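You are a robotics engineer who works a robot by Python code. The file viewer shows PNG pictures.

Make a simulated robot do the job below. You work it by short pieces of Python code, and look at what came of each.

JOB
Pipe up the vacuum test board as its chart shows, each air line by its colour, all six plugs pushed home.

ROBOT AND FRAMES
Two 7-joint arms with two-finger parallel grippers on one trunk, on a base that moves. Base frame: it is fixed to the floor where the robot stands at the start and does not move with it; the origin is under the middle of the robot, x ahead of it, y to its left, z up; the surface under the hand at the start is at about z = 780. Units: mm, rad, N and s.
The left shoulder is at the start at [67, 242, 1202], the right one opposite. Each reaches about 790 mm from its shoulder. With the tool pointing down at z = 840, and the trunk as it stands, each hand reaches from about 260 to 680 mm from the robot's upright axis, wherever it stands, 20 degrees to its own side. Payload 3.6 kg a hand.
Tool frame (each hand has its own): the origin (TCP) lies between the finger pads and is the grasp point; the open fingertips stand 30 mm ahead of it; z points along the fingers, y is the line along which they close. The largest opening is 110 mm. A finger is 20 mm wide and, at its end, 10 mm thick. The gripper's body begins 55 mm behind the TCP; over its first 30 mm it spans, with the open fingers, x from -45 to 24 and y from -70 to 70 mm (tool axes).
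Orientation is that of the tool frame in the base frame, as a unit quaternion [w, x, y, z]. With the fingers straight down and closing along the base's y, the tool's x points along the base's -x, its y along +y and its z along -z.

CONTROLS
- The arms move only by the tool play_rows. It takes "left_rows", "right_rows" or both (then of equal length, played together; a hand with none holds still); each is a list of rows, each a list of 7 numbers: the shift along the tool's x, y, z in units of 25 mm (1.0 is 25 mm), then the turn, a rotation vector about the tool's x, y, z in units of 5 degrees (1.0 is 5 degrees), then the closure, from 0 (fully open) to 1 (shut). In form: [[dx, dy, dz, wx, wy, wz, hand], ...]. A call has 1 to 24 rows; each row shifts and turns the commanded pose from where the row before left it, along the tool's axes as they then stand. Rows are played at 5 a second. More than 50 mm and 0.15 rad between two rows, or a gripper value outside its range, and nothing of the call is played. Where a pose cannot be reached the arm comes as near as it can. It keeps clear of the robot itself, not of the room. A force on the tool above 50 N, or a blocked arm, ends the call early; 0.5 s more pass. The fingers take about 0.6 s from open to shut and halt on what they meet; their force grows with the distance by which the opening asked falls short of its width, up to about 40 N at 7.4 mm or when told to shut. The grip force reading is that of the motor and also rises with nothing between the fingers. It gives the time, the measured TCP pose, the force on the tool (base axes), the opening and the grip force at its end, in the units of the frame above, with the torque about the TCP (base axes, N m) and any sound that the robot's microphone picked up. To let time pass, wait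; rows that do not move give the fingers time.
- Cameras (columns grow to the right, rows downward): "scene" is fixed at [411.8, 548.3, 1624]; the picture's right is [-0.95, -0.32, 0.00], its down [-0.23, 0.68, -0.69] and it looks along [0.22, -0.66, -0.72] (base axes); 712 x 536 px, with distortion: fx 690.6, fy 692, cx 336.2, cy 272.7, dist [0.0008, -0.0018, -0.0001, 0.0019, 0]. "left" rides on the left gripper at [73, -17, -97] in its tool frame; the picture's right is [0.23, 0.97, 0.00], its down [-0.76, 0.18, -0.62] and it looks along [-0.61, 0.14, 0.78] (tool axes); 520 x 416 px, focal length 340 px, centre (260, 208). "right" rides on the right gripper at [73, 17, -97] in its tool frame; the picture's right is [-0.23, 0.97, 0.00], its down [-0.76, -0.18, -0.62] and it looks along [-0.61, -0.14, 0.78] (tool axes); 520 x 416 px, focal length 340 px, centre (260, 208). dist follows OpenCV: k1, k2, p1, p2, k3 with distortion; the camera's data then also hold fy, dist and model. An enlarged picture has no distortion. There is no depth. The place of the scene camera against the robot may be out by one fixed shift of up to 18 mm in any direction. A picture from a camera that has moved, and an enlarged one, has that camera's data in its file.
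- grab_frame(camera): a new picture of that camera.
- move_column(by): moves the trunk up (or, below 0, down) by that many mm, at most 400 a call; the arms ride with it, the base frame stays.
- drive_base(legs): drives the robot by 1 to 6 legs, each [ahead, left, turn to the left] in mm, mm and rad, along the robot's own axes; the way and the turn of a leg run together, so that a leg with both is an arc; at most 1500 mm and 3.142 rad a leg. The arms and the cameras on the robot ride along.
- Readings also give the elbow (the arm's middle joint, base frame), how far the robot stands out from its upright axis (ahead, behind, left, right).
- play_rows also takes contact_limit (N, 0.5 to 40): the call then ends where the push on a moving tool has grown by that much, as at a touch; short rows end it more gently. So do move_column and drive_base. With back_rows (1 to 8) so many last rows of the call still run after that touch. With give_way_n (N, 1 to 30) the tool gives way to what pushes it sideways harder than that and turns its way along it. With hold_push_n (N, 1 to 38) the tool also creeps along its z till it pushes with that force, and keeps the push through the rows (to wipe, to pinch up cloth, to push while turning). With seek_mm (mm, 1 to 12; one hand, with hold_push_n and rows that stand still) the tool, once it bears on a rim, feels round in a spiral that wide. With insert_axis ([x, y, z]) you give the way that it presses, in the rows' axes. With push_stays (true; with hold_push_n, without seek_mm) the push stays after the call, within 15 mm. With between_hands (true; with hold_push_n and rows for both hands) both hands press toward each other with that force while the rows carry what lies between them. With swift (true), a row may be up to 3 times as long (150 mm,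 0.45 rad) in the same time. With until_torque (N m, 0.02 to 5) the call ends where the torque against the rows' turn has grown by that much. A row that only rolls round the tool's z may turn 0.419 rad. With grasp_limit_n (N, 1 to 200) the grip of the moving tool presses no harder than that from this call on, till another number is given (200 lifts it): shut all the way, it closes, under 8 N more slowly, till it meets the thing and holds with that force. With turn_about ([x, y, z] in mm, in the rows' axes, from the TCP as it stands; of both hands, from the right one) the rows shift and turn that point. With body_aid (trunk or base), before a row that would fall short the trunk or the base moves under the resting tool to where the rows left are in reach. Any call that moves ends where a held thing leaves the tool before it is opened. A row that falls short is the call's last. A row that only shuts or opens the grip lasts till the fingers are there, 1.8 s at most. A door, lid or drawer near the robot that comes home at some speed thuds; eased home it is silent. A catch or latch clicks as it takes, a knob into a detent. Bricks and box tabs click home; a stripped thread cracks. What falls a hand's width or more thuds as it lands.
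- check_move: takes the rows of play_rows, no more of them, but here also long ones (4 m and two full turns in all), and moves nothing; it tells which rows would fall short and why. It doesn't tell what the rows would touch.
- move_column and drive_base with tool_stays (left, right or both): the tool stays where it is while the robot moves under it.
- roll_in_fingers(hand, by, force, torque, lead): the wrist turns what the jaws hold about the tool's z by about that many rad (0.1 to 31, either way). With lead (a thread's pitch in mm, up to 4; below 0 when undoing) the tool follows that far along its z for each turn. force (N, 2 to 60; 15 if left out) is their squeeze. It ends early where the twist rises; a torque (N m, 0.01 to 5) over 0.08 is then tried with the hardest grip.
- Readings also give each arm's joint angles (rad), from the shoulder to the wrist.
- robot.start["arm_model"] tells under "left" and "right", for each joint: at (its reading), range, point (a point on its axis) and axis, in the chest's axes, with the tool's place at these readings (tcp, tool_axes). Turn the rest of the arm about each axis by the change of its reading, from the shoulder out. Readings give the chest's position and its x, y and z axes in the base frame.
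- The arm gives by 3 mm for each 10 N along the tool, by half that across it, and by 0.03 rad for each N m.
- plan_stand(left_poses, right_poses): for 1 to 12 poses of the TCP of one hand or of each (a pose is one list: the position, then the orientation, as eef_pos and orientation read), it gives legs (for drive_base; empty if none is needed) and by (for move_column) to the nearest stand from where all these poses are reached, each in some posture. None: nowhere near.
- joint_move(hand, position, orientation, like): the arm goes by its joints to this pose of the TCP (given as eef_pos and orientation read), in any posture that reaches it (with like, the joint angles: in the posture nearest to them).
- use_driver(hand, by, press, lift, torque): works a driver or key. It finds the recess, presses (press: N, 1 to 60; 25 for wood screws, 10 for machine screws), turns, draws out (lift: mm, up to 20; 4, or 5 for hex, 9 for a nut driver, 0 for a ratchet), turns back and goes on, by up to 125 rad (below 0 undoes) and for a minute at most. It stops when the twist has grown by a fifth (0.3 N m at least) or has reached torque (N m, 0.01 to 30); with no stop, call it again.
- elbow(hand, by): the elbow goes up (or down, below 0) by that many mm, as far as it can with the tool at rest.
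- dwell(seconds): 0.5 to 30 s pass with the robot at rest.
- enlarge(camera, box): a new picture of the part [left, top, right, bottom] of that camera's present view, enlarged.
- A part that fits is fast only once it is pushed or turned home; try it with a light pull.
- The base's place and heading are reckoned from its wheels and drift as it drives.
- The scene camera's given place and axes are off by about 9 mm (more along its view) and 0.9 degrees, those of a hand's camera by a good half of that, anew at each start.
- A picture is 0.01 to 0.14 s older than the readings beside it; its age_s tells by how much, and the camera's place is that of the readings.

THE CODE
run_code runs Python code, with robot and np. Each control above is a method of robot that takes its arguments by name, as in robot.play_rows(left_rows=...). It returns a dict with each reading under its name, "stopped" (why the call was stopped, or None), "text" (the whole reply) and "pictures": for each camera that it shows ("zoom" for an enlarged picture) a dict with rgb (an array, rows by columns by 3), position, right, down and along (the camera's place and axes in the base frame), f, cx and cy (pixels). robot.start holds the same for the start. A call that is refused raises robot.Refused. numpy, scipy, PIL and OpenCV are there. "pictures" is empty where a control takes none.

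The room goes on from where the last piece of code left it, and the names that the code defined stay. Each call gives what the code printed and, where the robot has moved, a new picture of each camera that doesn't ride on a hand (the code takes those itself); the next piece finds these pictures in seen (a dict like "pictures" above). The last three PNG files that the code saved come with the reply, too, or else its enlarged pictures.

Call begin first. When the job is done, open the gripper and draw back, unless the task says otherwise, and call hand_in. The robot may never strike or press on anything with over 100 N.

Request:
begin()

```text
The code runs in /workdir/runs/start0.
clock: 0.0
left_eef_pos: [397.0, 215.7, 1212.1]
left_orientation: [-0.001, -0.001, 1.0, 0.0]
left_wrist_force: [0.4, 0.2, 1.3]
left_ft_torque: [-0.02, -0.03, -0.01]
left_gripper_width: 110.2
left_grip_force: 0.0
left_joint angles: [2.391, 0.85, -1.745, 1.95, 2.859, -2.143, 1.848]
left_elbow: [246.5, 458.4, 1338.5]
right_eef_pos: [419.6, -147.2, 1242.1]
right_orientation: [0.0, 0.0, 1.0, 0.0]
right_wrist_force: [-0.2, 0.1, 0.2]
right_ft_torque: [-0.03, -0.01, 0.01]
right_gripper_width: 110.0
right_grip_force: 0.1
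right_joint angles: [2.327, 0.607, -1.627, 1.745, -1.794, 2.215, -2.745]
right_elbow: [289.9, -396.7, 1360.1]
trunk travel left (down, up): [-317.0, 446.0]
robot x, y, heading: [-3.1, 0.5, 0.003]
stands out: [474.0, 279.0, 525.0, 459.0]
chest position: [47.7, -1.1, 1204.7]
chest axes: [[0.9912, 0.0, -0.1327], [0.0, 1.0, 0.0], [0.1327, 0.0, 0.9912]]
at 0 s; pictures: scene
```

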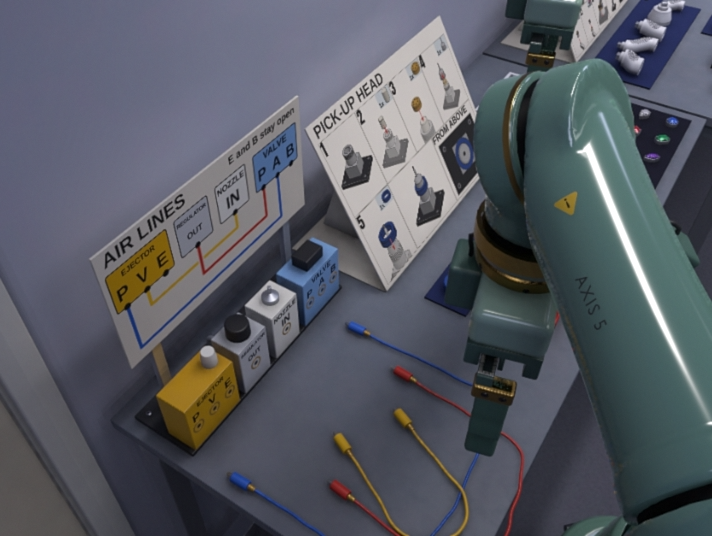

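```python
from PIL import Image
import json
def save(p,name):
    Image.fromarray(p['rgb']).save(name)
r=robot.enlarge(camera='scene',box=[80,90,320,380]); save(r['pictures']['zoom'],'z1.png')
for c in ['left','right']:
    r=robot.grab_frame(camera=c); save(r['pictures'][c],c+'.png')
    print({k:v for k,v in r['pictures'][c].items() if k!='rgb'})
print(r.keys()); print(r['text'])
print(robot.start['arm_model'])
```

```text
{'position': array([ 322.5,  197.3, 1309.3]), 'right': array([-2.278e-01,  9.737e-01, -7.000e-04]), 'down': array([0.7605, 0.1784, 0.6243]), 'along': array([ 0.608 ,  0.1417, -0.7812]), 'f': 339.8, 'cx': 260.0, 'cy': 208.0, 'age_s': 0.115}
{'position': array([ 347.4, -129.1, 1338.5]), 'right': array([2.248e-01, 9.744e-01, 9.000e-04]), 'down': array([ 0.763 , -0.1766,  0.6218]), 'along': array([ 0.6062, -0.1391, -0.7831]), 'f': 339.8, 'cx': 260.0, 'cy': 208.0, 'age_s': 0.088}
dict_keys(['stopped', 'text', 'taken', 'pictures'])
taken
{'left': {'at': [2.39075, 0.84945, -1.74481, 1.94988, 2.85972, -2.14361, 1.84778], 'range': [[-1.15192, 2.96706], [-0.40143, 2.56563], [-2.56563, 2.56563], [0.03491, 2.51327], [-2.86234, 2.86234], [-2.86234, 2.86234], [-3.00197, 3.00197]], 'point': [[19.4, 173.6, 0.2], [19.4, 241.7, 0.2], [61.5, 312.0, 45.4], [178.3, 457.0, 163.2], [235.9, 389.0, 200.6], [318.1, 216.3, 242.6], [325.4, 216.3, 188.0]], 'axis': [[0.0, -1.0, 0.0], [-0.7314, 0.0, 0.6819], [-0.4503, -0.751, -0.483], [0.6317, 0.1143, -0.7667], [-0.4195, 0.8821, -0.2141], [-0.8923, 0.236, 0.3848], [-0.1331, 0.0002, 0.9911]], 'slides': [False, False, False, False, False, False, False], 'tcp': [343.4, 216.2, 54.2], 'tool_axes': [[-0.9911, -0.001, -0.1331], [-0.0009, 1.0, -0.0003], [0.1331, -0.0002, -0.9911]]}, 'right': {'at': [2.32652, 0.60668, -1.62612, 1.74481, -1.79472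, 2.21482, -2.7461], 'range': [[-1.15192, 2.96706], [-0.40143, 2.56563], [-2.56563, 2.56563], [0.03491, 2.51327], [-2.86234, 2.86234], [-2.86234, 2.86234], [-3.00197, 3.00197]], 'point': [[19.4, -173.7, 0.2], [19.4, -241.8, 0.2], [75.3, -295.1, 53.0], [219.0, -395.7, 186.3], [269.9, -324.4, 227.1], [336.9, -146.8, 275.5], [344.1, -146.8, 221.0]], 'axis': [[0.0, -1.0, 0.0], [0.6862, 0.0, -0.7274], [0.5976, -0.5701, 0.5638], [-0.6622, 0.0454, 0.7479], [0.3417, 0.9066, 0.2475], [-0.2648, 0.7989, -0.5401], [0.1325, -0.0001, -0.9912]], 'slides': [False, False, False, False, False, False, False], 'tcp': [362.0, -146.8, 87.2], 'tool_axes': [[-0.9912, -0.0005, -0.1325], [-0.0005, 1.0, -0.0001], [0.1325, -0.0001, -0.9912]]}}
at 0 s; pictures: z1.png, left.png, right.png
```

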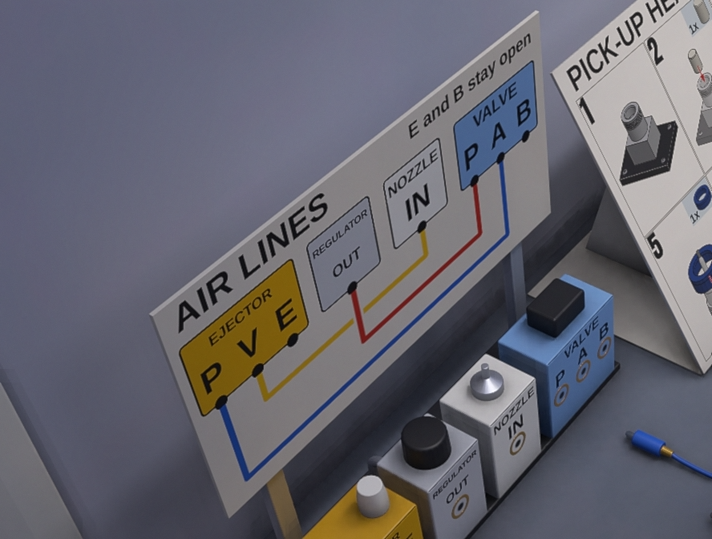

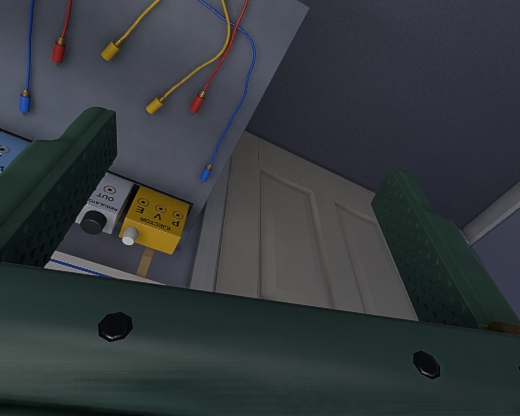

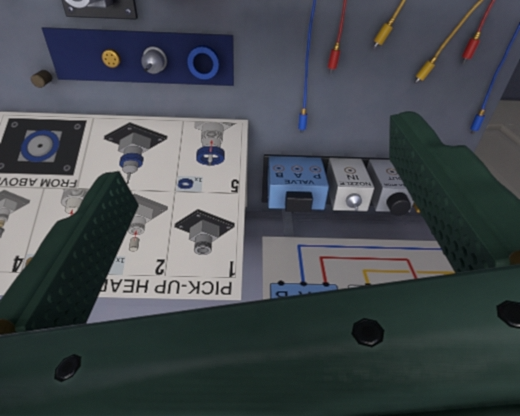

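```python
import cv2
from scipy.spatial.transform import Rotation as Rot
np.set_printoptions(precision=2,suppress=True,linewidth=160)
def ray(p,u,v):
    fx=p['f']; fy=p.get('fy',fx)
    x=(u-p['cx'])/fx; y=(v-p['cy'])/fy
    if p.get('dist') is not None:
        K=np.array([[fx,0,p['cx']],[0,fy,p['cy']],[0,0,1.]])
        x,y=cv2.undistortPoints(np.array([[[u,v]]],float),K,np.array(p['dist'],float))[0,0]
    d=np.array(p['along'])+x*np.array(p['right'])+y*np.array(p['down'])
    return np.array(p['position'],float),d/np.linalg.norm(d)
def onz(p,u,v,z):
    o,d=ray(p,u,v); return o+d*(z-o[2])/d[2]
def proj(p,X):
    d=np.array(X,float)-np.array(p['position'])
    z=d@p['along']
    return np.array([p['cx']+p['f']*(d@p['right'])/z,p['cy']+p.get('fy',p['f'])*(d@p['down'])/z])
def tri(obs):
    A=np.zeros((3,3));b=np.zeros(3);R=[]
    for p,u,v in obs:
        o,d=ray(p,u,v);M=np.eye(3)-np.outer(d,d);A+=M;b+=M@o;R.append((o,M))
    X=np.linalg.solve(A,b)
    return X,[round(float(np.linalg.norm(M@(X-o))),2) for o,M in R]
S0=robot.start['pictures']['scene']
print({k:v for k,v in S0.items() if k!='rgb'})
print([k for k in robot.start])
L0=robot.grab_frame(camera='left')['pictures']['left'];R0=robot.grab_frame(camera='right')['pictures']['right']
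pts={'blueR':((356,328),(25,101),(303,121)),'redR':((402,373),(59,53),(334,61)),'yelR':((402,417),(111,50),(383,34)),'yelL':((342,442),(154,105),(425,71)),'redL':((340,489),(198,103),(471,49)),'blueL':((240,481),(206,174),(478,122))}
for k,(s,l,r_) in pts.items():
    print(k,onz(S0,*s,787),tri([(L0,*l),(R0,*r_)]),tri([(S0,*s),(L0,*l),(R0,*r_)]))
print('OUT',tri([(S0,256,362),(L0,110,189),(R0,392,170)]))
print('EP',tri([(S0,199,426),(L0,178,213)]))
print('IN',tri([(S0,287,329),(R0,353,170)]))
r=robot.enlarge(camera='scene',box=[120,220,360,460]); save(r['pictures']['zoom'],'z1.png')
r=robot.enlarge(camera='scene',box=[210,300,560,536]); save(r['pictures']['zoom'],'z2.png')
```

```text
{'position': array([ 411.8,  548.3, 1624. ]), 'right': array([-0.95, -0.32,  0.  ]), 'down': array([-0.23,  0.68, -0.69]), 'along': array([ 0.22, -0.66, -0.72]), 'f': 690.6, 'cx': 336.2, 'cy': 272.7, 'fy': 692.0, 'dist': array([ 0., -0., -0.,  0.,  0.]), 'model': 'radial', 'age_s': 0.095}
['stopped', 'text', 'clock', 'left_eef_pos', 'left_orientation', 'left_wrist_force', 'left_ft_torque', 'left_gripper_width', 'left_grip_force', 'left_joint angles', 'left_elbow', 'right_eef_pos', 'right_orientation', 'right_wrist_force', 'right_ft_torque', 'right_gripper_width', 'right_grip_force', 'right_joint angles', 'right_elbow', 'trunk travel left (down, up)', 'robot x, y, heading', 'stands out', 'chest position', 'chest axes', 'pictures', 'arm_model']
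blueR [ 604.83 -109.17  787.  ] (array([ 600.12, -112.2 ,  794.94]), [0.66, 0.66]) (array([ 604.39, -112.99,  786.51]), [2.86, 3.82, 1.18])
redR [514.65 -49.99 787.  ] (array([514.66, -51.89, 794.44]), [0.84, 0.84]) (array([515.65, -51.52, 789.13]), [2.71, 2.63, 1.52])
yelR [495.06  22.39 787.  ] (array([493.1 ,  20.7 , 795.55]), [0.65, 0.65]) (array([494.81,  21.49, 789.45]), [2.06, 2.81, 1.1])
yelL [561.96  86.89 787.  ] (array([560.31,  83.14, 796.78]), [0.79, 0.79]) (array([562.71,  84.98, 789.34]), [2.95, 3.42, 1.64])
redL [542.74 152.26 787.  ] (array([543.49, 149.12, 793.34]), [1.27, 1.27]) (array([544.28, 150.85, 788.69]), [2.59, 2.25, 2.18])
blueL [669.61 184.23 787.  ] (array([670.14, 178.44, 793.63]), [0.3, 0.3]) (array([672.36, 181.13, 787.4 ]), [3.85, 3.21, 1.63])
OUT (array([711.89,  25.42, 828.83]), [3.06, 3.79, 0.84])
EP (array([745.67, 142.19, 821.18]), [3.13, 3.13])
IN (array([692.27, -40.99, 830.81]), [1.74, 1.74])
at 0 s; pictures: z1.png, z2.png
```

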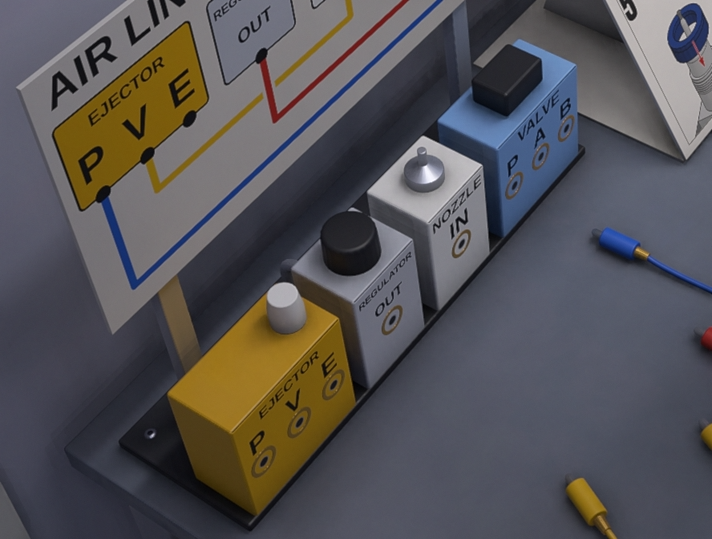

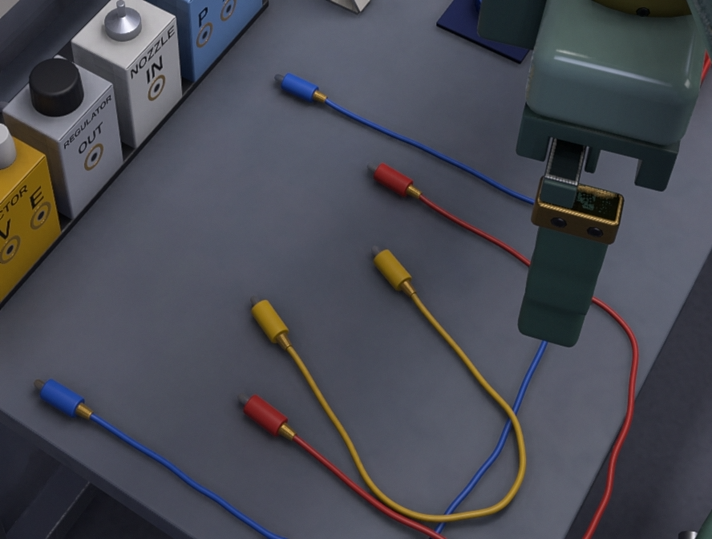

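```python
ST={}
def upd(r):
    for k,v in r.items():
        if k not in('pictures','text','taken'): ST[k]=v
    return r
upd(robot.start)
def q2R(q): return Rot.from_quat([q[1],q[2],q[3],q[0]]).as_matrix()
def R2q(R):
    q=Rot.from_matrix(R).as_quat(); return [float(q[3]),float(q[0]),float(q[1]),float(q[2])]
def pose(h): return np.array(ST[h+'_eef_pos'],float),q2R(ST[h+'_orientation'])
def ori(yaw,tilt,flip=False):
    a=np.radians(yaw);t=np.radians(tilt)
    hd=np.array([np.cos(a),np.sin(a),0]);z=np.sin(t)*hd+np.cos(t)*np.array([0,0,-1.]);y=np.array([-np.sin(a),np.cos(a),0])
    if flip:y=-y
    return np.c_[np.cross(y,z),y,z]
G={'left':0.,'right':0.}
def mkrows(p0,R0_,p1,R1,g,step=35,ang=0.11,nmin=1):
    w=Rot.from_matrix(R0_.T@R1).as_rotvec()
    n=int(max(nmin,np.ceil(np.linalg.norm(p1-p0)/step),np.ceil(np.linalg.norm(w)/ang)))
    rows=[];R=R0_.copy();dR=Rot.from_rotvec(w/n).as_matrix()
    for i in range(n):
        d=R.T@(p1-p0)/n
        rows.append([float(x) for x in np.r_[d/25,w/n/np.radians(5),g]]);R=R@dR
    return rows
def play(h,rows,**kw):
    return upd(robot.play_rows(**{h+'_rows':rows},**kw))
def brief(h,r=None):
    p,R=pose(h)
    print(h,'t',ST['clock'],'pos',p,'z',R[:,2],'F',ST[h+'_wrist_force'],'T',ST[h+'_ft_torque'],'w',ST[h+'_gripper_width'],'gf',ST[h+'_grip_force'],'stop',ST['stopped'])
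def goto(h,p1,R1=None,step=35,ang=0.11,nmin=1,quiet=False,**kw):
    p0,Ra=pose(h)
    if R1 is None:R1=Ra
    p1=np.array(p1,float)
    rows=mkrows(p0,Ra,p1,R1,G[h],step,ang,nmin)
    for i in range(0,len(rows),24):
        r=play(h,rows[i:i+24],**kw)
        if r['stopped']: break
    p,R=pose(h)
    if not quiet:
        brief(h);print('   err',p-p1,np.degrees(Rot.from_matrix(R@R1.T).as_rotvec()))
    return r
def chk(h,p1,R1):
    p0,Ra=pose(h)
    rows=mkrows(p0,Ra,np.array(p1,float),R1,G[h],60,0.2)
    return robot.check_move(**{h+'_rows':rows[:24]})['text']
PIC={}
def snap(h,name,box=None,scale=1):
    if box is None: p=robot.grab_frame(camera=h)['pictures'][h]
    else: p=robot.enlarge(camera=h,box=[int(b) for b in box])['pictures']['zoom']
    if h!='scene': p['tp'],p['tR']=pose(h);p['hand']=h
    PIC[name]=p
    im=Image.fromarray(p['rgb'])
    if scale!=1: im=im.resize((int(im.width*scale),int(im.height*scale)),Image.BICUBIC)
    im.save(name+'.png'); return p
print(chk('right',[380,-120,1200],ori(0,-25)))
print(chk('left',[380,180,1200],ori(0,-25)))
```

```text
every row is in reach
left hand would fall short: row 1, 2, 3 (row 1: joint 5 at its end (1 is at the shoulder); short by 12.0 mm and 0.122 rad; another posture of the arm reaches the last pose; with body_aid the robot looks for a place from which the rows are in reach)
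at 0 s; pictures: scene
```

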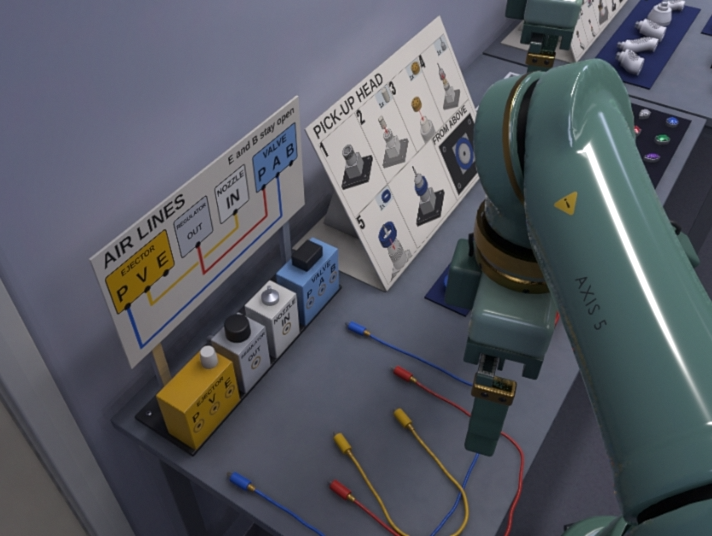

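```python
r=goto('right',[380,-60,1170],ori(0,-28))
print(r['text'])
snap('right','o1',scale=2)
```

```text
right t 1.5 pos [ 379.3  -58.8 1170.3] z [-0.47  0.   -0.88] F [0.1, 0.5, 0.5] T [-0.01, -0.02, -0.02] w 110.0 gf 0.0 stop None
   err [-0.7  1.2  0.3] [0.   0.24 0.  ]
clock: 1.5
left_eef_pos: [397.4, 215.6, 1212.2]
left_orientation: [-0.001, 0.0, 1.0, 0.0]
left_wrist_force: [-0.4, -0.6, -0.1]
left_ft_torque: [-0.02, -0.02, 0.02]
left_gripper_width: 110.2
left_grip_force: 0.0
left_joint angles: [2.391, 0.848, -1.745, 1.948, 2.861, -2.143, 1.847]
left_elbow: [246.5, 458.4, 1338.5]
right_eef_pos: [379.3, -58.8, 1170.3]
right_orientation: [-0.244, 0.0, 0.97, 0.0]
right_wrist_force: [0.1, 0.5, 0.5]
right_ft_torque: [-0.01, -0.02, -0.02]
right_gripper_width: 110.0
right_grip_force: 0.0
right_joint angles: [2.056, 0.353, -1.604, 1.597, -1.566, 2.246, -2.625]
right_elbow: [353.4, -323.5, 1306.5]
right joints allow a turn about the tool's z of: [5.585, -0.349]
trunk travel left (down, up): [-317.0, 446.0]
robot x, y, heading: [-3.1, 0.5, 0.003]
stands out: [524.0, 279.0, 524.0, 383.0]
chest position: [47.8, -1.0, 1204.7]
chest axes: [[0.9911, -0.0001, -0.1328], [0.0001, 1.0, -0.0001], [0.1328, 0.0001, 0.9911]]
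at 2 s; pictures: scene, o1.png
```

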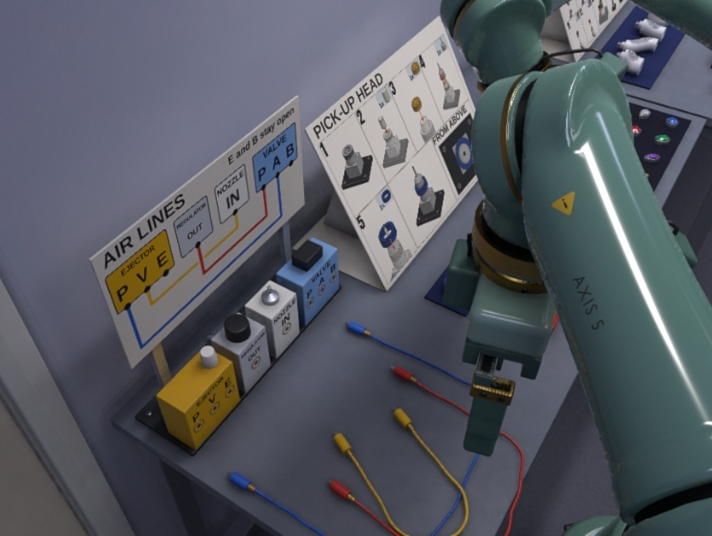

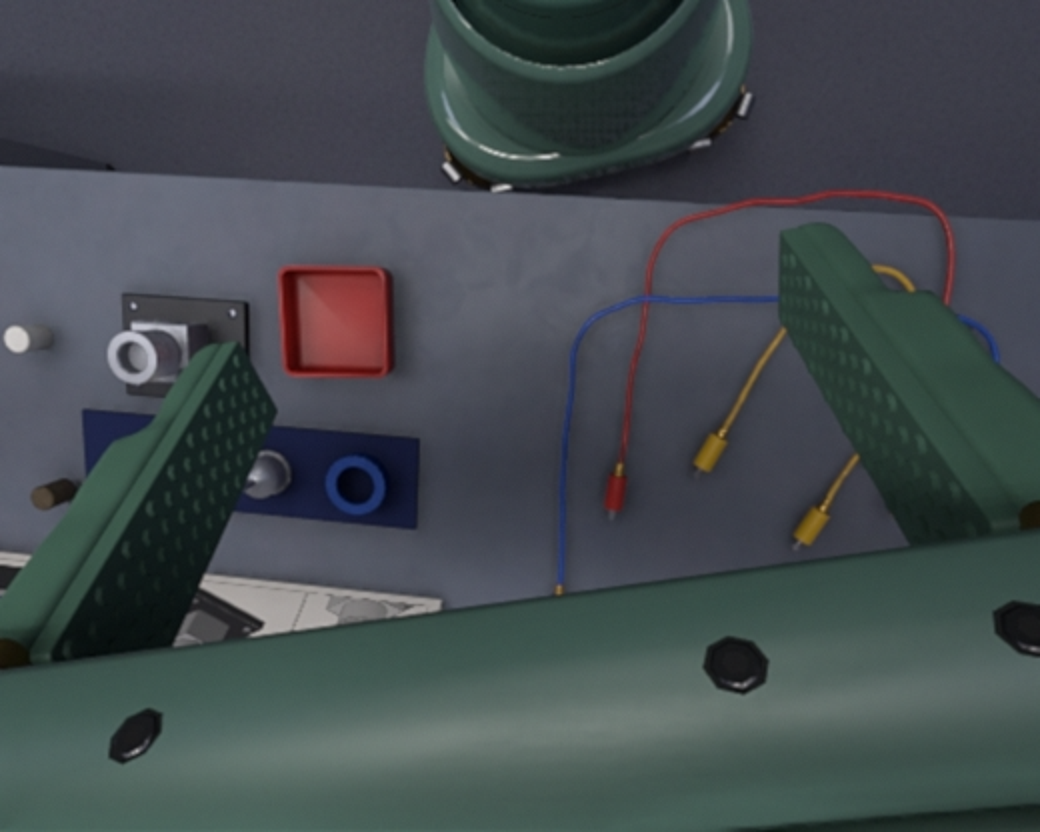

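```python
p=PIC['o1']
e1=onz(p,5,83,780);e2=onz(p,510,109,780);print(e1,e2,np.degrees(np.arctan2(*(e2-e1)[:2])))
for uv in [(600,190),(470,190)]: print(onz(p,uv[0]/2,uv[1]/2,780))
def P(p,R): return [float(x) for x in p]+R2q(R)
ports=[(746,142),(712,25),(667,-122)]
plugs=[(670,180),(543,150),(494,21),(515,-51),(602,-112)]
for tilt in (10,20):
    R=ori(-16,tilt);hd=np.array([np.cos(-.28),np.sin(-.28),0])
    ps=[P(np.r_[a,828]-hd*15-R[:,2]*23,R) for a in ports]+[P(np.r_[a,788]-R[:,2]*23,R) for a in plugs]
    for h in('left','right'):
        print(tilt,h,robot.plan_stand(**{h+'_poses':ps})['text'])
```

```text
[ 181.45 -465.11  780.  ] [374.21 247.52 780.  ] 15.136258974863587
[296.17 -24.37 780.  ]
[ 276.11 -115.99  780.  ]
10 left legs: [[75.0, -75.0, 0.0], [0.0, 0.0, -0.262]]
by: -100.0
10 right legs: [[150.0, 75.0, 0.0], [0.0, 0.0, 0.524]]
by: 0.0
20 left legs: [[150.0, -75.0, 0.0]]
by: 0.0
20 right legs: [[150.0, 75.0, 0.0], [0.0, 0.0, 0.524]]
by: 0.0
at 2 s; pictures: scene
```

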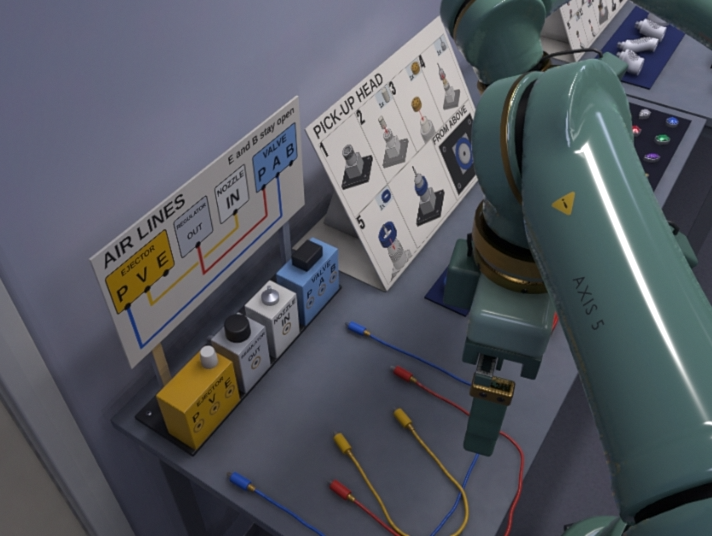

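```python
print(chk('right',[380,-200,1150],ori(0,-62)))
print(chk('right',[330,-330,1080],ori(-45,-60)))
print(chk('right',[300,-380,1080],ori(-70,-50)))
```

```text
right hand would fall short: row 2, 3 (row 2: joint 7 at its end (1 is at the shoulder); short by 11.0 mm and 0.052 rad; another posture of the arm reaches the last pose; with body_aid the robot looks for a place from which the rows are in reach)
every row is in reach
every row is in reach
at 2 s; pictures: scene
```

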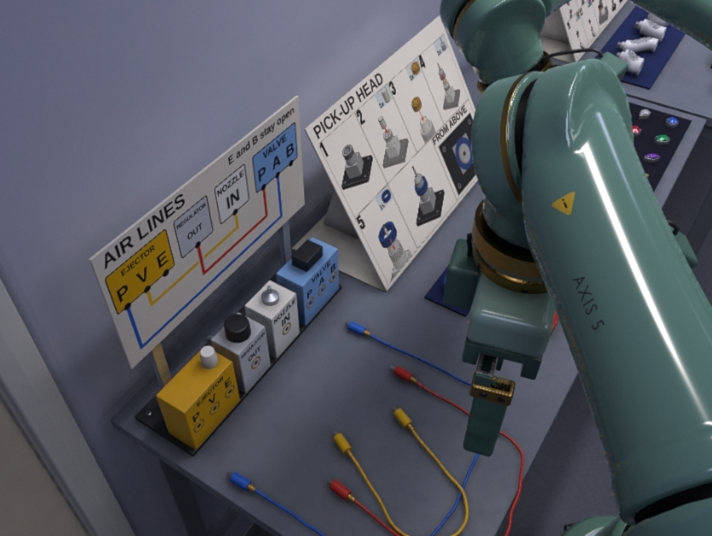

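```python
r=goto('right',[290,-330,1100],ori(-45,-60))
snap('right','o2',scale=2)
```

```text
right t 3.8 pos [ 290.8 -330.9 1100.2] z [-0.6   0.62 -0.5 ] F [0.0, -0.5, 0.1] T [0.01, -0.01, 0.0] w 110.0 gf 0.0 stop None
   err [ 0.8 -0.9  0.2] [ 0.14 -0.53 -0.3 ]
at 4 s; pictures: scene, o2.png
```

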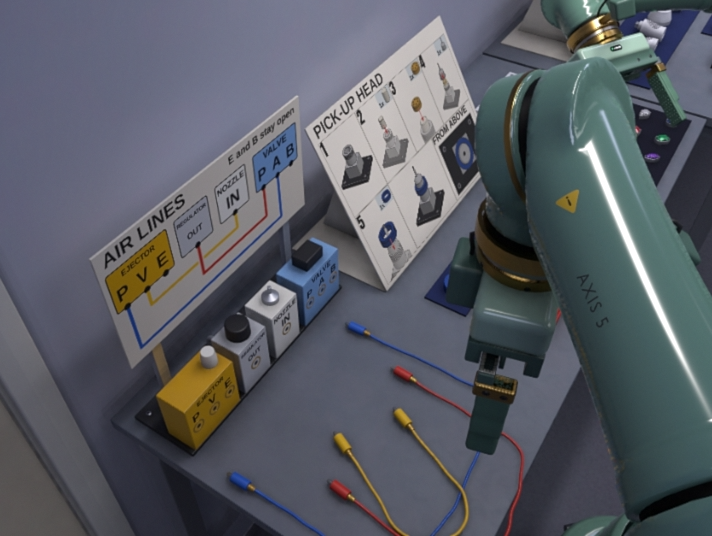

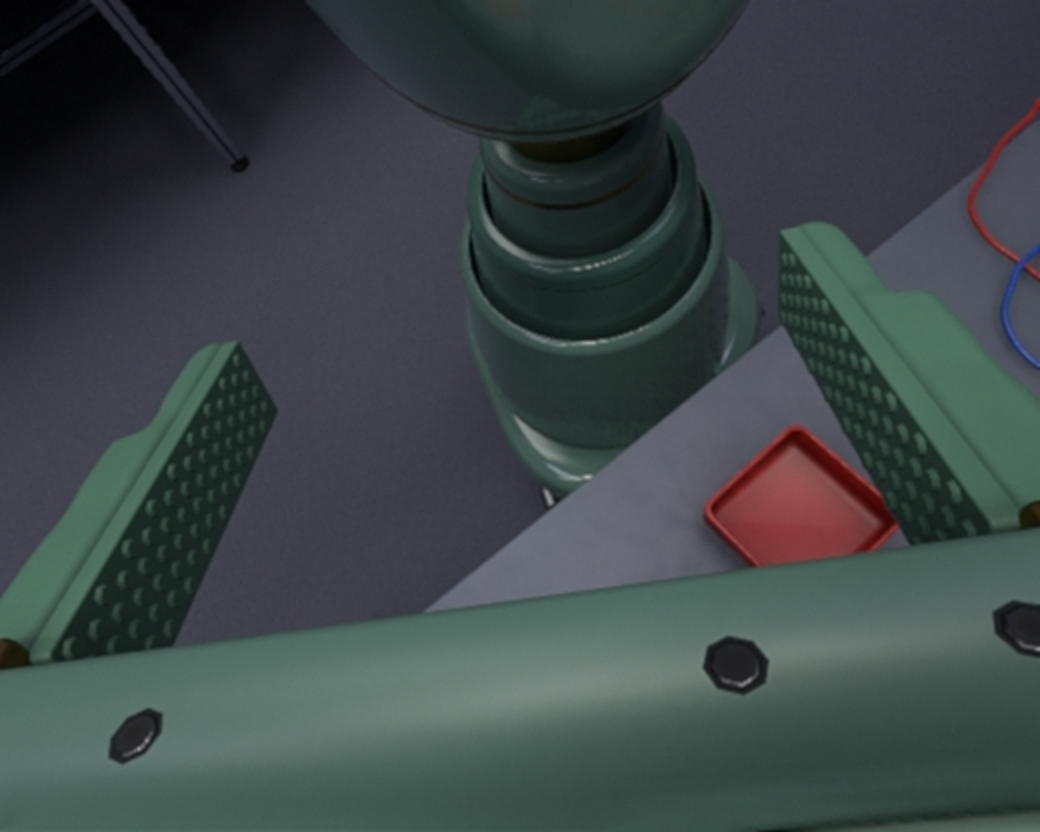

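```python
print(chk('right',[130,-400,980],ori(40,-10)))
print(chk('right',[130,-400,980],ori(0,-10)))
print(chk('right',[130,-420,980],ori(-45,-30)))
```

```text
right hand would fall short: row 3, 4, 5, 6, 7, 8, 9 (row 3: joint 7 at its end (1 is at the shoulder); short by 20.0 mm and 0.14 rad; the last pose is in reach with the trunk moved by 150.0 mm; with body_aid the robot looks for a place from which the rows are in reach)
right hand would fall short: row 5, 6 (row 5: joint 4, 7 at its end (1 is at the shoulder); short by 19.0 mm and 0.105 rad; the last pose is in reach with the trunk moved by 100.0 mm; with body_aid the robot looks for a place from which the rows are in reach)
every row is in reach
at 4 s; pictures: scene
```

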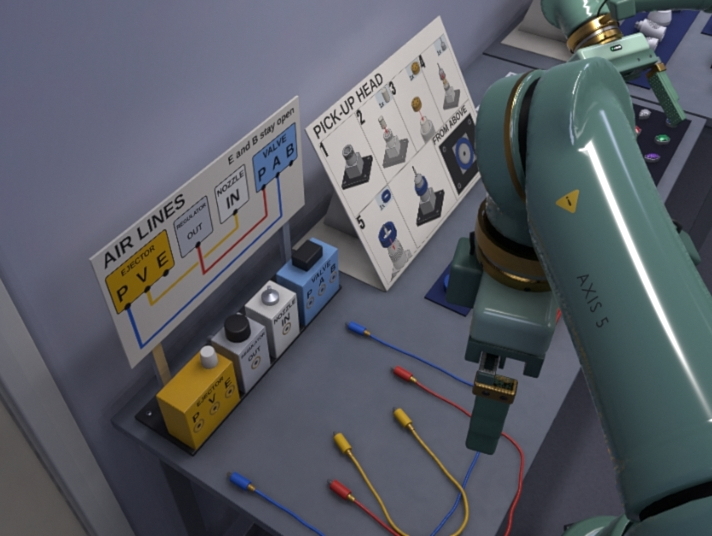

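```python
r=goto('right',[130,-400,1000],ori(-45,-30))
snap('right','o3',scale=2)
```

```text
right t 5.5 pos [ 130.1 -401.7 1000.4] z [-0.36  0.35 -0.86] F [0.0, 0.4, -1.1] T [0.03, 0.0, -0.01] w 110.0 gf 0.0 stop None
   err [ 0.1 -1.7  0.4] [0.06 0.33 0.21]
at 6 s; pictures: scene, o3.png
```

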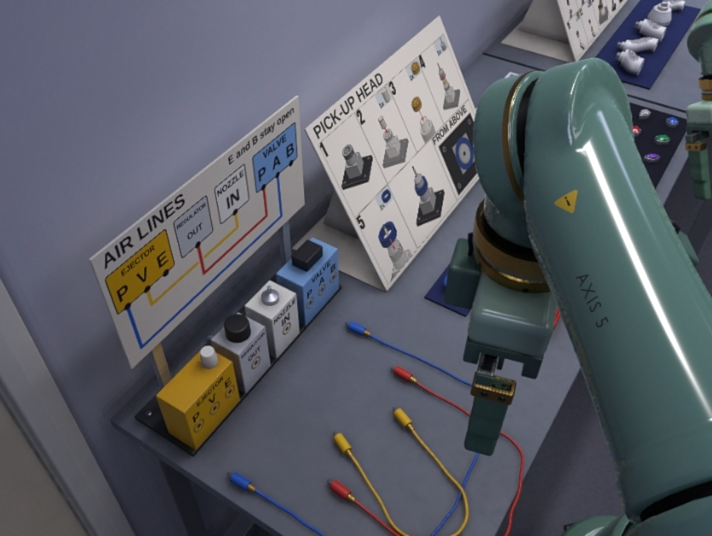

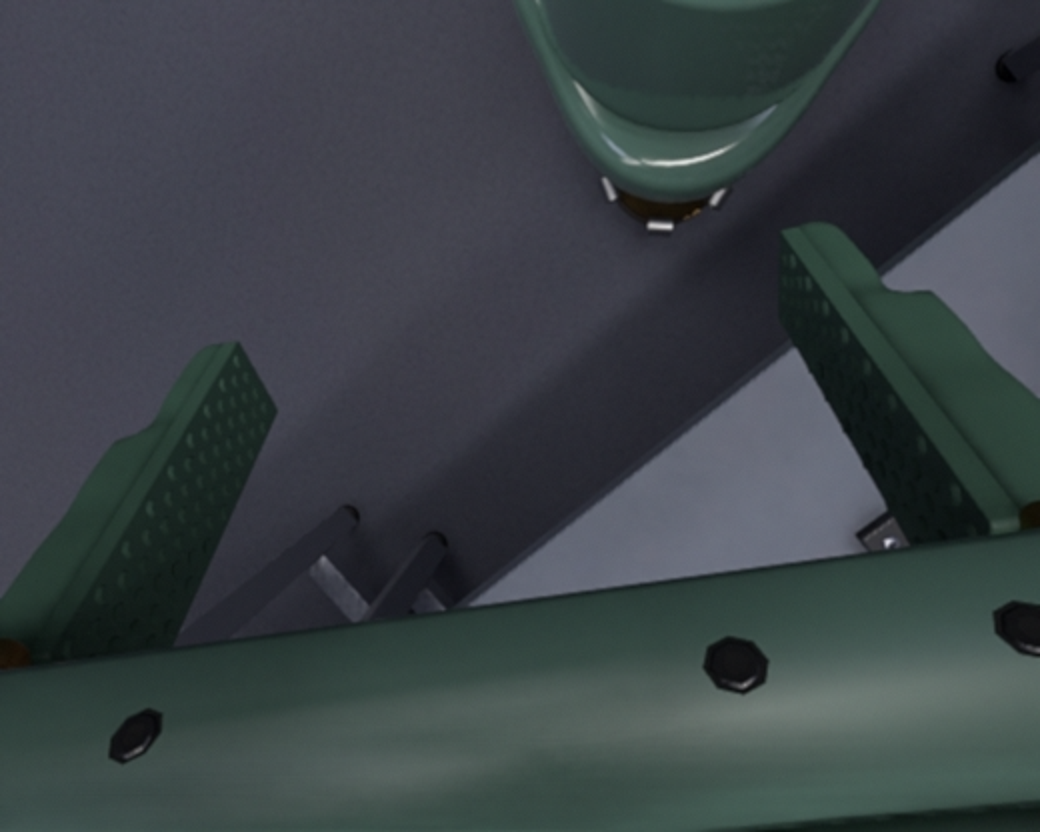

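```python
print(onz(PIC['o3'],503,33,0),onz(PIC['o3'],218,271,0))
r=goto('right',[330,-330,1170],ori(-10,0))
r=upd(robot.drive_base(legs=[[85,-70,0],[0,0,-0.262]]))
print(r['text'])
```

```text
[413.54 229.16   0.  ] [ 122.87 -869.67    0.  ]
right t 7.7 pos [ 329.  -327.9 1169.3] z [-0. -0. -1.] F [1.4, 0.0, -0.1] T [-0.03, -0.01, 0.02] w 110.0 gf 0.0 stop None
   err [-1.   2.1 -0.7] [-0.23  0.02  0.13]
clock: 10.5
left_eef_pos: [521.8, 36.1, 1212.9]
left_orientation: [0.0, 0.13, 0.992, 0.0]
left_wrist_force: [0.0, 0.2, 0.1]
left_ft_torque: [0.0, -0.01, 0.02]
left_gripper_width: 110.2
left_grip_force: 0.0
left_joint angles: [2.381, 0.85, -1.749, 1.953, 2.847, -2.133, 1.841]
left_elbow: [437.9, 308.1, 1345.5]
right_eef_pos: [315.9, -471.0, 1169.4]
right_orientation: [-0.001, 0.216, 0.976, -0.003]
right_wrist_force: [-0.4, 1.0, 0.4]
right_ft_torque: [-0.03, -0.01, 0.01]
right_gripper_width: 110.0
right_grip_force: 0.1
right_joint angles: [1.976, 1.312, -1.286, 2.232, -2.183, 2.557, -2.986]
right_elbow: [104.2, -631.7, 1240.5]
trunk travel left (down, up): [-321.0, 442.0]
robot x, y, heading: [82.8, -68.8, -0.265]
stands out: [452.0, 304.0, 524.0, 605.0]
chest position: [128.0, -81.9, 1207.8]
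chest axes: [[0.9575, -0.2576, -0.1296], [0.2598, 0.9657, 0.0003], [0.125, -0.034, 0.9916]]
at 11 s; pictures: scene
```

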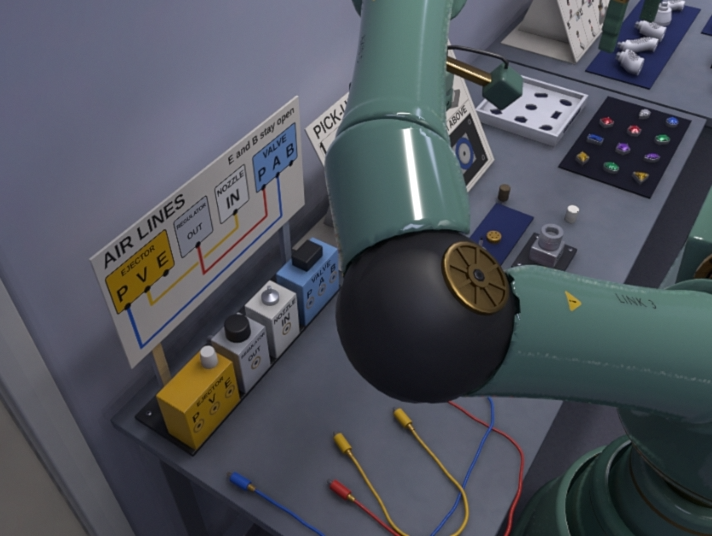

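```python
YAW=-15.3
hd=np.array([np.cos(np.radians(YAW)),np.sin(np.radians(YAW)),0]);lf=np.array([-hd[1],hd[0],0]);up=np.array([0,0,1.])
R=ori(YAW,15)
for a in ports:
    print(a,chk('left',np.r_[a,828]-hd*15-R[:,2]*23,R))
print(chk('left',[580,60,950],ori(YAW,15)))
```

```text
(746, 142) every row is in reach
(712, 25) every row is in reach
(667, -122) every row is in reach
every row is in reach
at 11 s; pictures: scene
```

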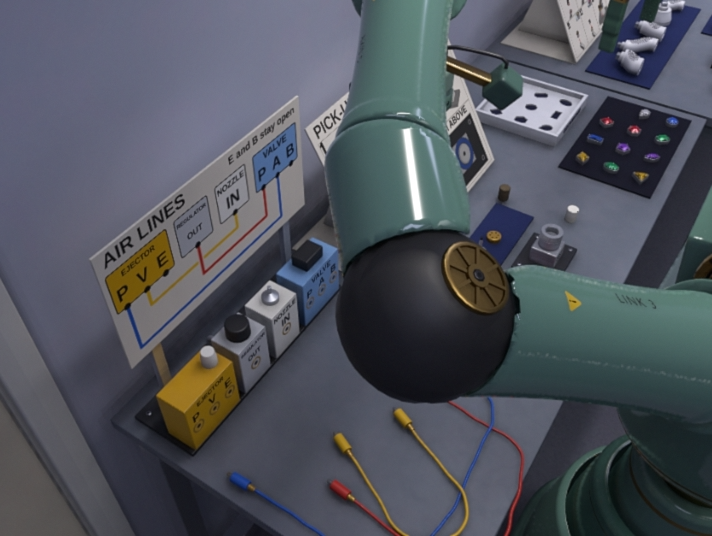

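```python
r=goto('left',[560,50,930],ori(YAW,20))
print(ST['left_joint angles'],ST['left_elbow'])
snap('left','c1',scale=2)
```

```text
left t 12.8 pos [559.8  49.2 929.2] z [ 0.32 -0.09 -0.94] F [0.1, 0.1, -0.4] T [0.02, -0.02, 0.01] w 110.2 gf 0.0 stop None
   err [-0.2 -0.8 -0.8] [0.06 0.36 0.02]
[1.587, 1.031, -1.801, 2.241, 1.405, -1.491, 1.766] [452.1, 342.1, 1179.5]
at 13 s; pictures: scene, c1.png
```

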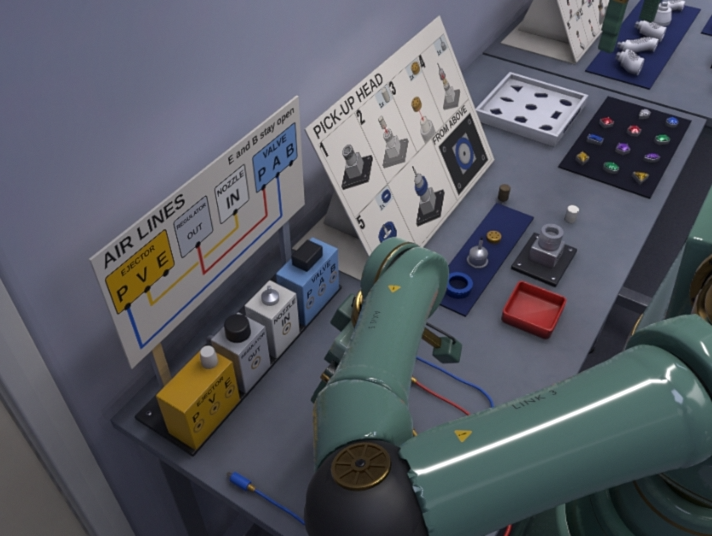

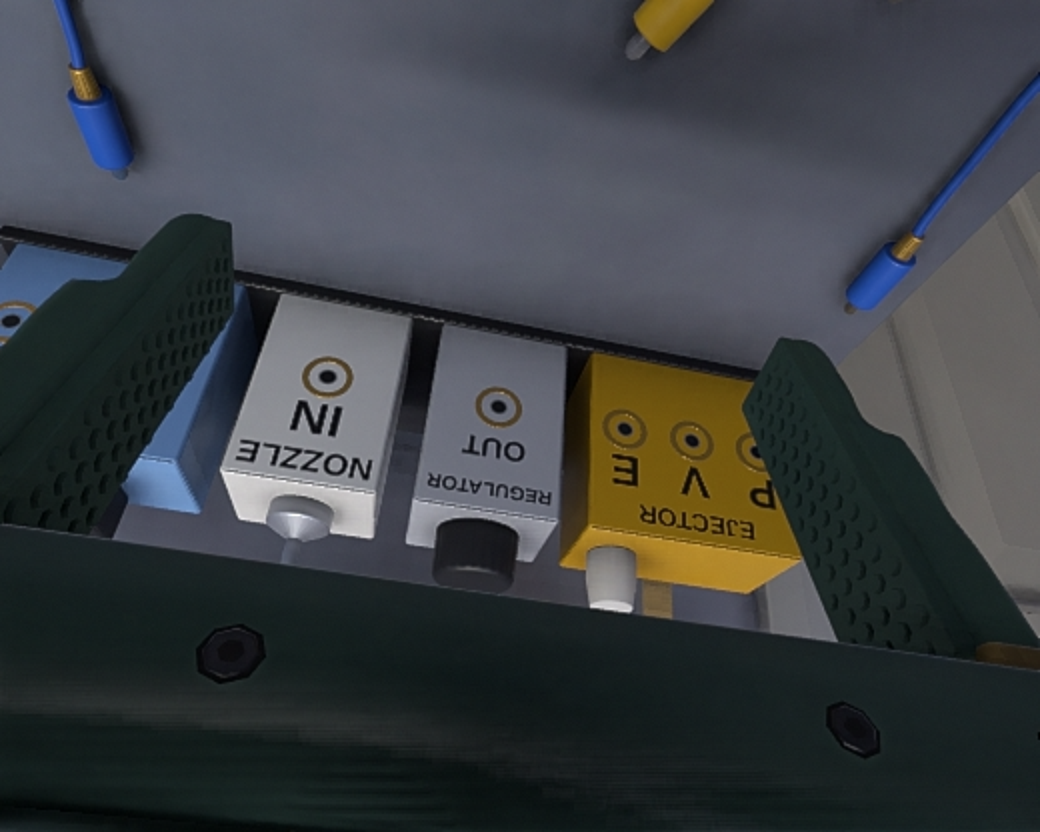

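```python
import time
t0=time.time()
p=snap('left','z1',box=[140,160,280,240]);print({k:v for k,v in p.items() if k!='rgb'},p['rgb'].shape,time.time()-t0)
p=snap('left','z2',box=[10,10,100,100])
r=goto('left',[600,-60,900],ori(YAW,20))
snap('left','c2',scale=2)
```

```text
{'position': array([456.6,  58.7, 995.9]), 'right': array([ 0.05,  1.  , -0.08]), 'down': array([0.54, 0.04, 0.84]), 'along': array([ 0.84, -0.08, -0.53]), 'f': 1262.1, 'cx': 445.7, 'cy': 237.7, 'age_s': 0.11, 'tp': array([559.8,  49.2, 929.2]), 'tR': array([[-0.91,  0.26,  0.32],
       [ 0.25,  0.96, -0.09],
       [-0.34, -0.  , -0.94]]), 'hand': 'left'} (416, 520, 3) 0.6811232566833496
left t 14.0 pos [600.8 -59.4 898.8] z [ 0.33 -0.09 -0.94] F [-1.0, 0.8, -0.4] T [0.02, -0.02, 0.02] w 110.2 gf 0.1 stop None
   err [ 0.8  0.6 -1.2] [-0.04 -0.1   0.24]
at 14 s; pictures: scene, z1.png, z2.png, c2.png
```

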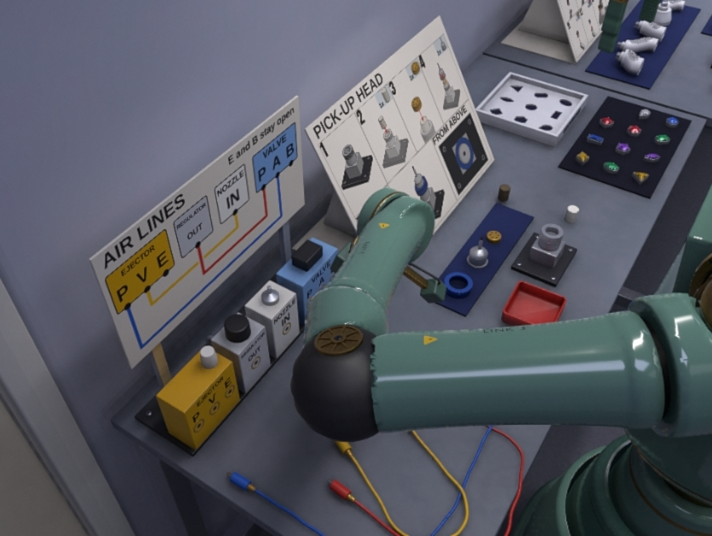

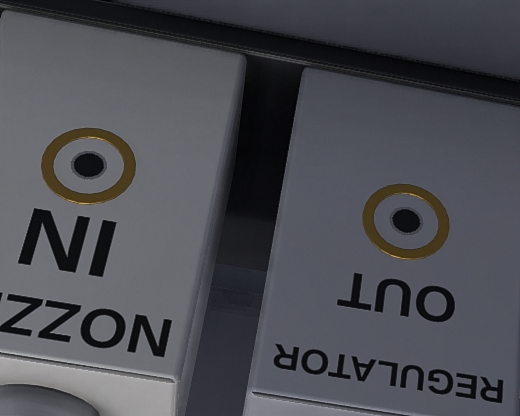

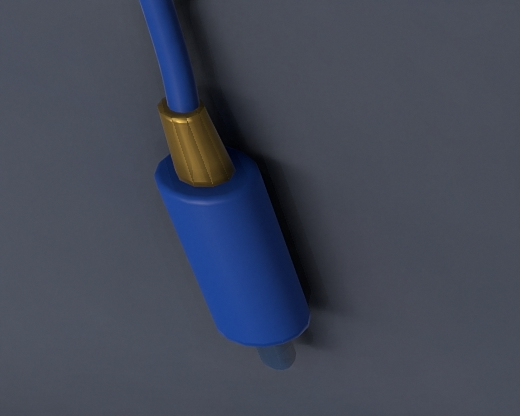

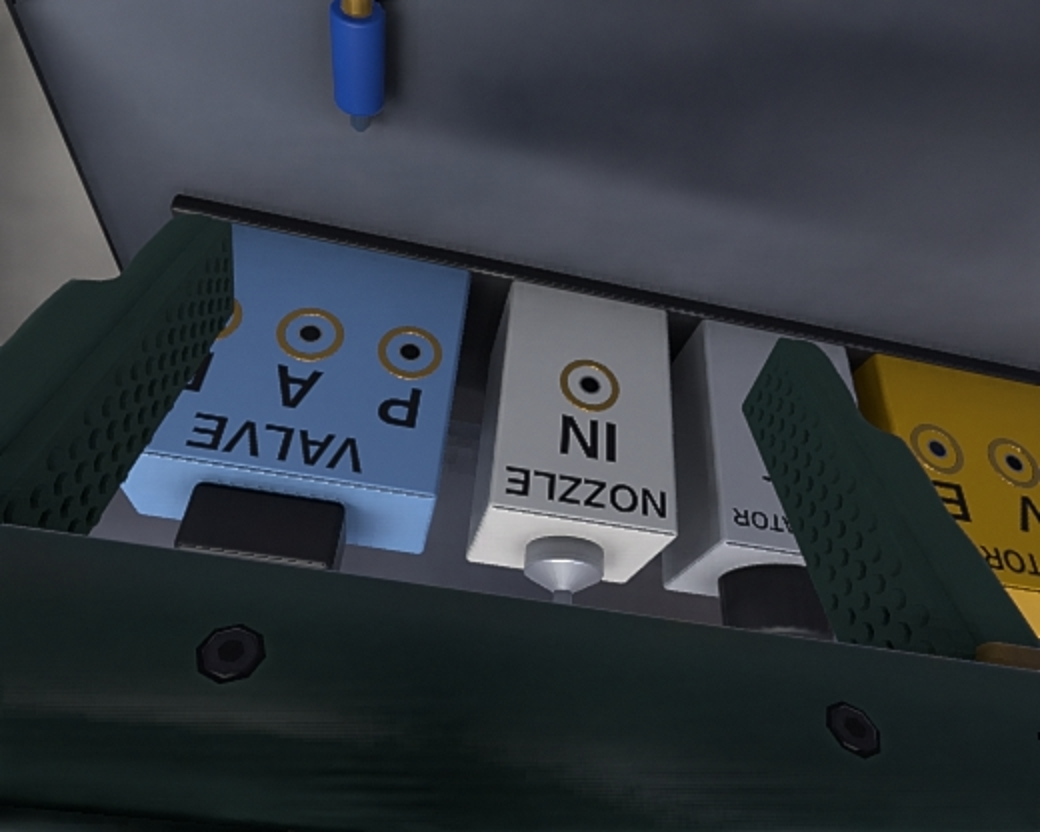

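```python
c1,c2=PIC['c1'],PIC['c2']
IN=tri([(c1,164,188),(c2,295,192)]);EE=tri([(c1,312.5,214.5),(c2,468.5,225)]);EV=tri([(c1,346,220.5),(c2,507,231.5)])
print(IN,EE,EV)
def onplane(p,u,v,X0,n):
    o,d=ray(p,u,v);return o+d*((X0-o)@n)/(d@n)
PT={'IN':IN[0],'EE':EE[0],'EV':EV[0]}
PT['OUT']=onplane(c1,249,203.5,IN[0],hd);PT['VP']=onplane(c2,205,176,IN[0],hd);PT['VA']=onplane(c2,155,167,IN[0],hd)
PT['EP']=2*PT['EV']-PT['EE'];PT['VB']=2*PT['VA']-PT['VP']
for k,v in PT.items():print(k,v,v@hd,v@lf)
from scipy import ndimage as ndi
def holes(p,PTs=None,projf=None,rad=9):
    PTs=PTs or PT;projf=projf or proj
    g=p['rgb'].astype(float).max(2);out={}
    for k,X in PTs.items():
        u,v=projf(p,X)
        if not(14<u<g.shape[1]-14 and 14<v<g.shape[0]-14):continue
        dist=np.linalg.norm(X-p['position']);rp=p['f']*2.6/dist
        W=int(rad+rp*2);u0,v0=int(round(u))-W,int(round(v))-W
        if u0<0 or v0<0 or u0+2*W>=g.shape[1] or v0+2*W>=g.shape[0]:continue
        s=cv2.resize(g[v0:v0+2*W+1,u0:u0+2*W+1],None,fx=4,fy=4,interpolation=cv2.INTER_CUBIC)
        bg=np.percentile(s,65);lo=s.min()
        if bg-lo<30:continue
        m=s<lo+0.42*(bg-lo);lab,n=ndi.label(m);best=None
        for i in range(1,n+1):
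            ys,xs=np.nonzero(lab==i);A=len(ys)/16
            if not(0.35*np.pi*rp**2<A<1.7*np.pi*rp**2):continue
            if xs.min()==0 or ys.min()==0 or xs.max()==s.shape[1]-1 or ys.max()==s.shape[0]-1:continue
            C=np.cov(xs,ys);fill=len(ys)/(4*np.pi*np.sqrt(np.linalg.det(C)))
            if fill<0.95:continue
            c=np.array([(xs.mean()+.5)/4-.5+u0,(ys.mean()+.5)/4-.5+v0]);dd=np.linalg.norm(c-[u,v])
            if dd<rad and(best is None or dd<best[0]):best=(dd,c)
        if best:out[k]=best[1]
    return out
print(holes(c1),holes(c2))
mid=(PT['IN']+PT['OUT'])/2
views=[(-105,-60,70,-25,15),(-85,-20,60,25,25),(-110,60,45,0,35),(-70,110,75,0,5),(-100,130,60,-28,25),(-75,70,70,25,10),(-160,0,80,0,25),(-70,-90,60,0,10),(-70,0,55,0,15),(-70,120,55,0,15)]
for i,(a,b,c,dy,t) in enumerate(views):
    print(i,chk('left',mid+hd*a+lf*b+up*c,ori(YAW+dy,t)))
```

```text
(array([682.29, -45.65, 836.05]), [0.78, 0.78]) (array([717.62,  80.21, 834.65]), [0.7, 0.7]) (array([725.84, 111.03, 834.24]), [0.98, 0.98])
IN [682.29 -45.65 836.05] 670.1499145030986 136.00744317435658
EE [717.62  80.21 834.65] 671.01668435558 266.72668164765196
EV [725.84 111.03 834.24] 670.8144379825329 298.62620765986566
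OUT [701.46  24.43 836.79] 670.1499145030987 208.6548239850469
VP [ 666.56 -103.12  836.26] 670.1499145030986 76.42380920813142
VA [ 658.37 -133.09  836.78] 670.1499145030984 45.35665478765651
EP [734.06 141.85 833.83] 670.612191609486 330.5257336720794
VB [ 650.17 -163.05  837.31] 670.1499145030984 14.289500367181608
{'IN': array([163.43, 187.98]), 'EE': array([312.03, 214.11]), 'EV': array([345.53, 219.98]), 'OUT': array([248.89, 202.99])} {'IN': array([294.44, 192.02]), 'EE': array([468.24, 223.97]), 'VP': array([204.6 , 175.48]), 'VA': array([154.71, 166.29])}
0 every row is in reach
1 every row is in reach
2 every row is in reach
3 every row is in reach
4 every row is in reach
5 every row is in reach
6 every row is in reach
7 every row is in reach
8 every row is in reach
9 every row is in reach
at 14 s; pictures: scene
```

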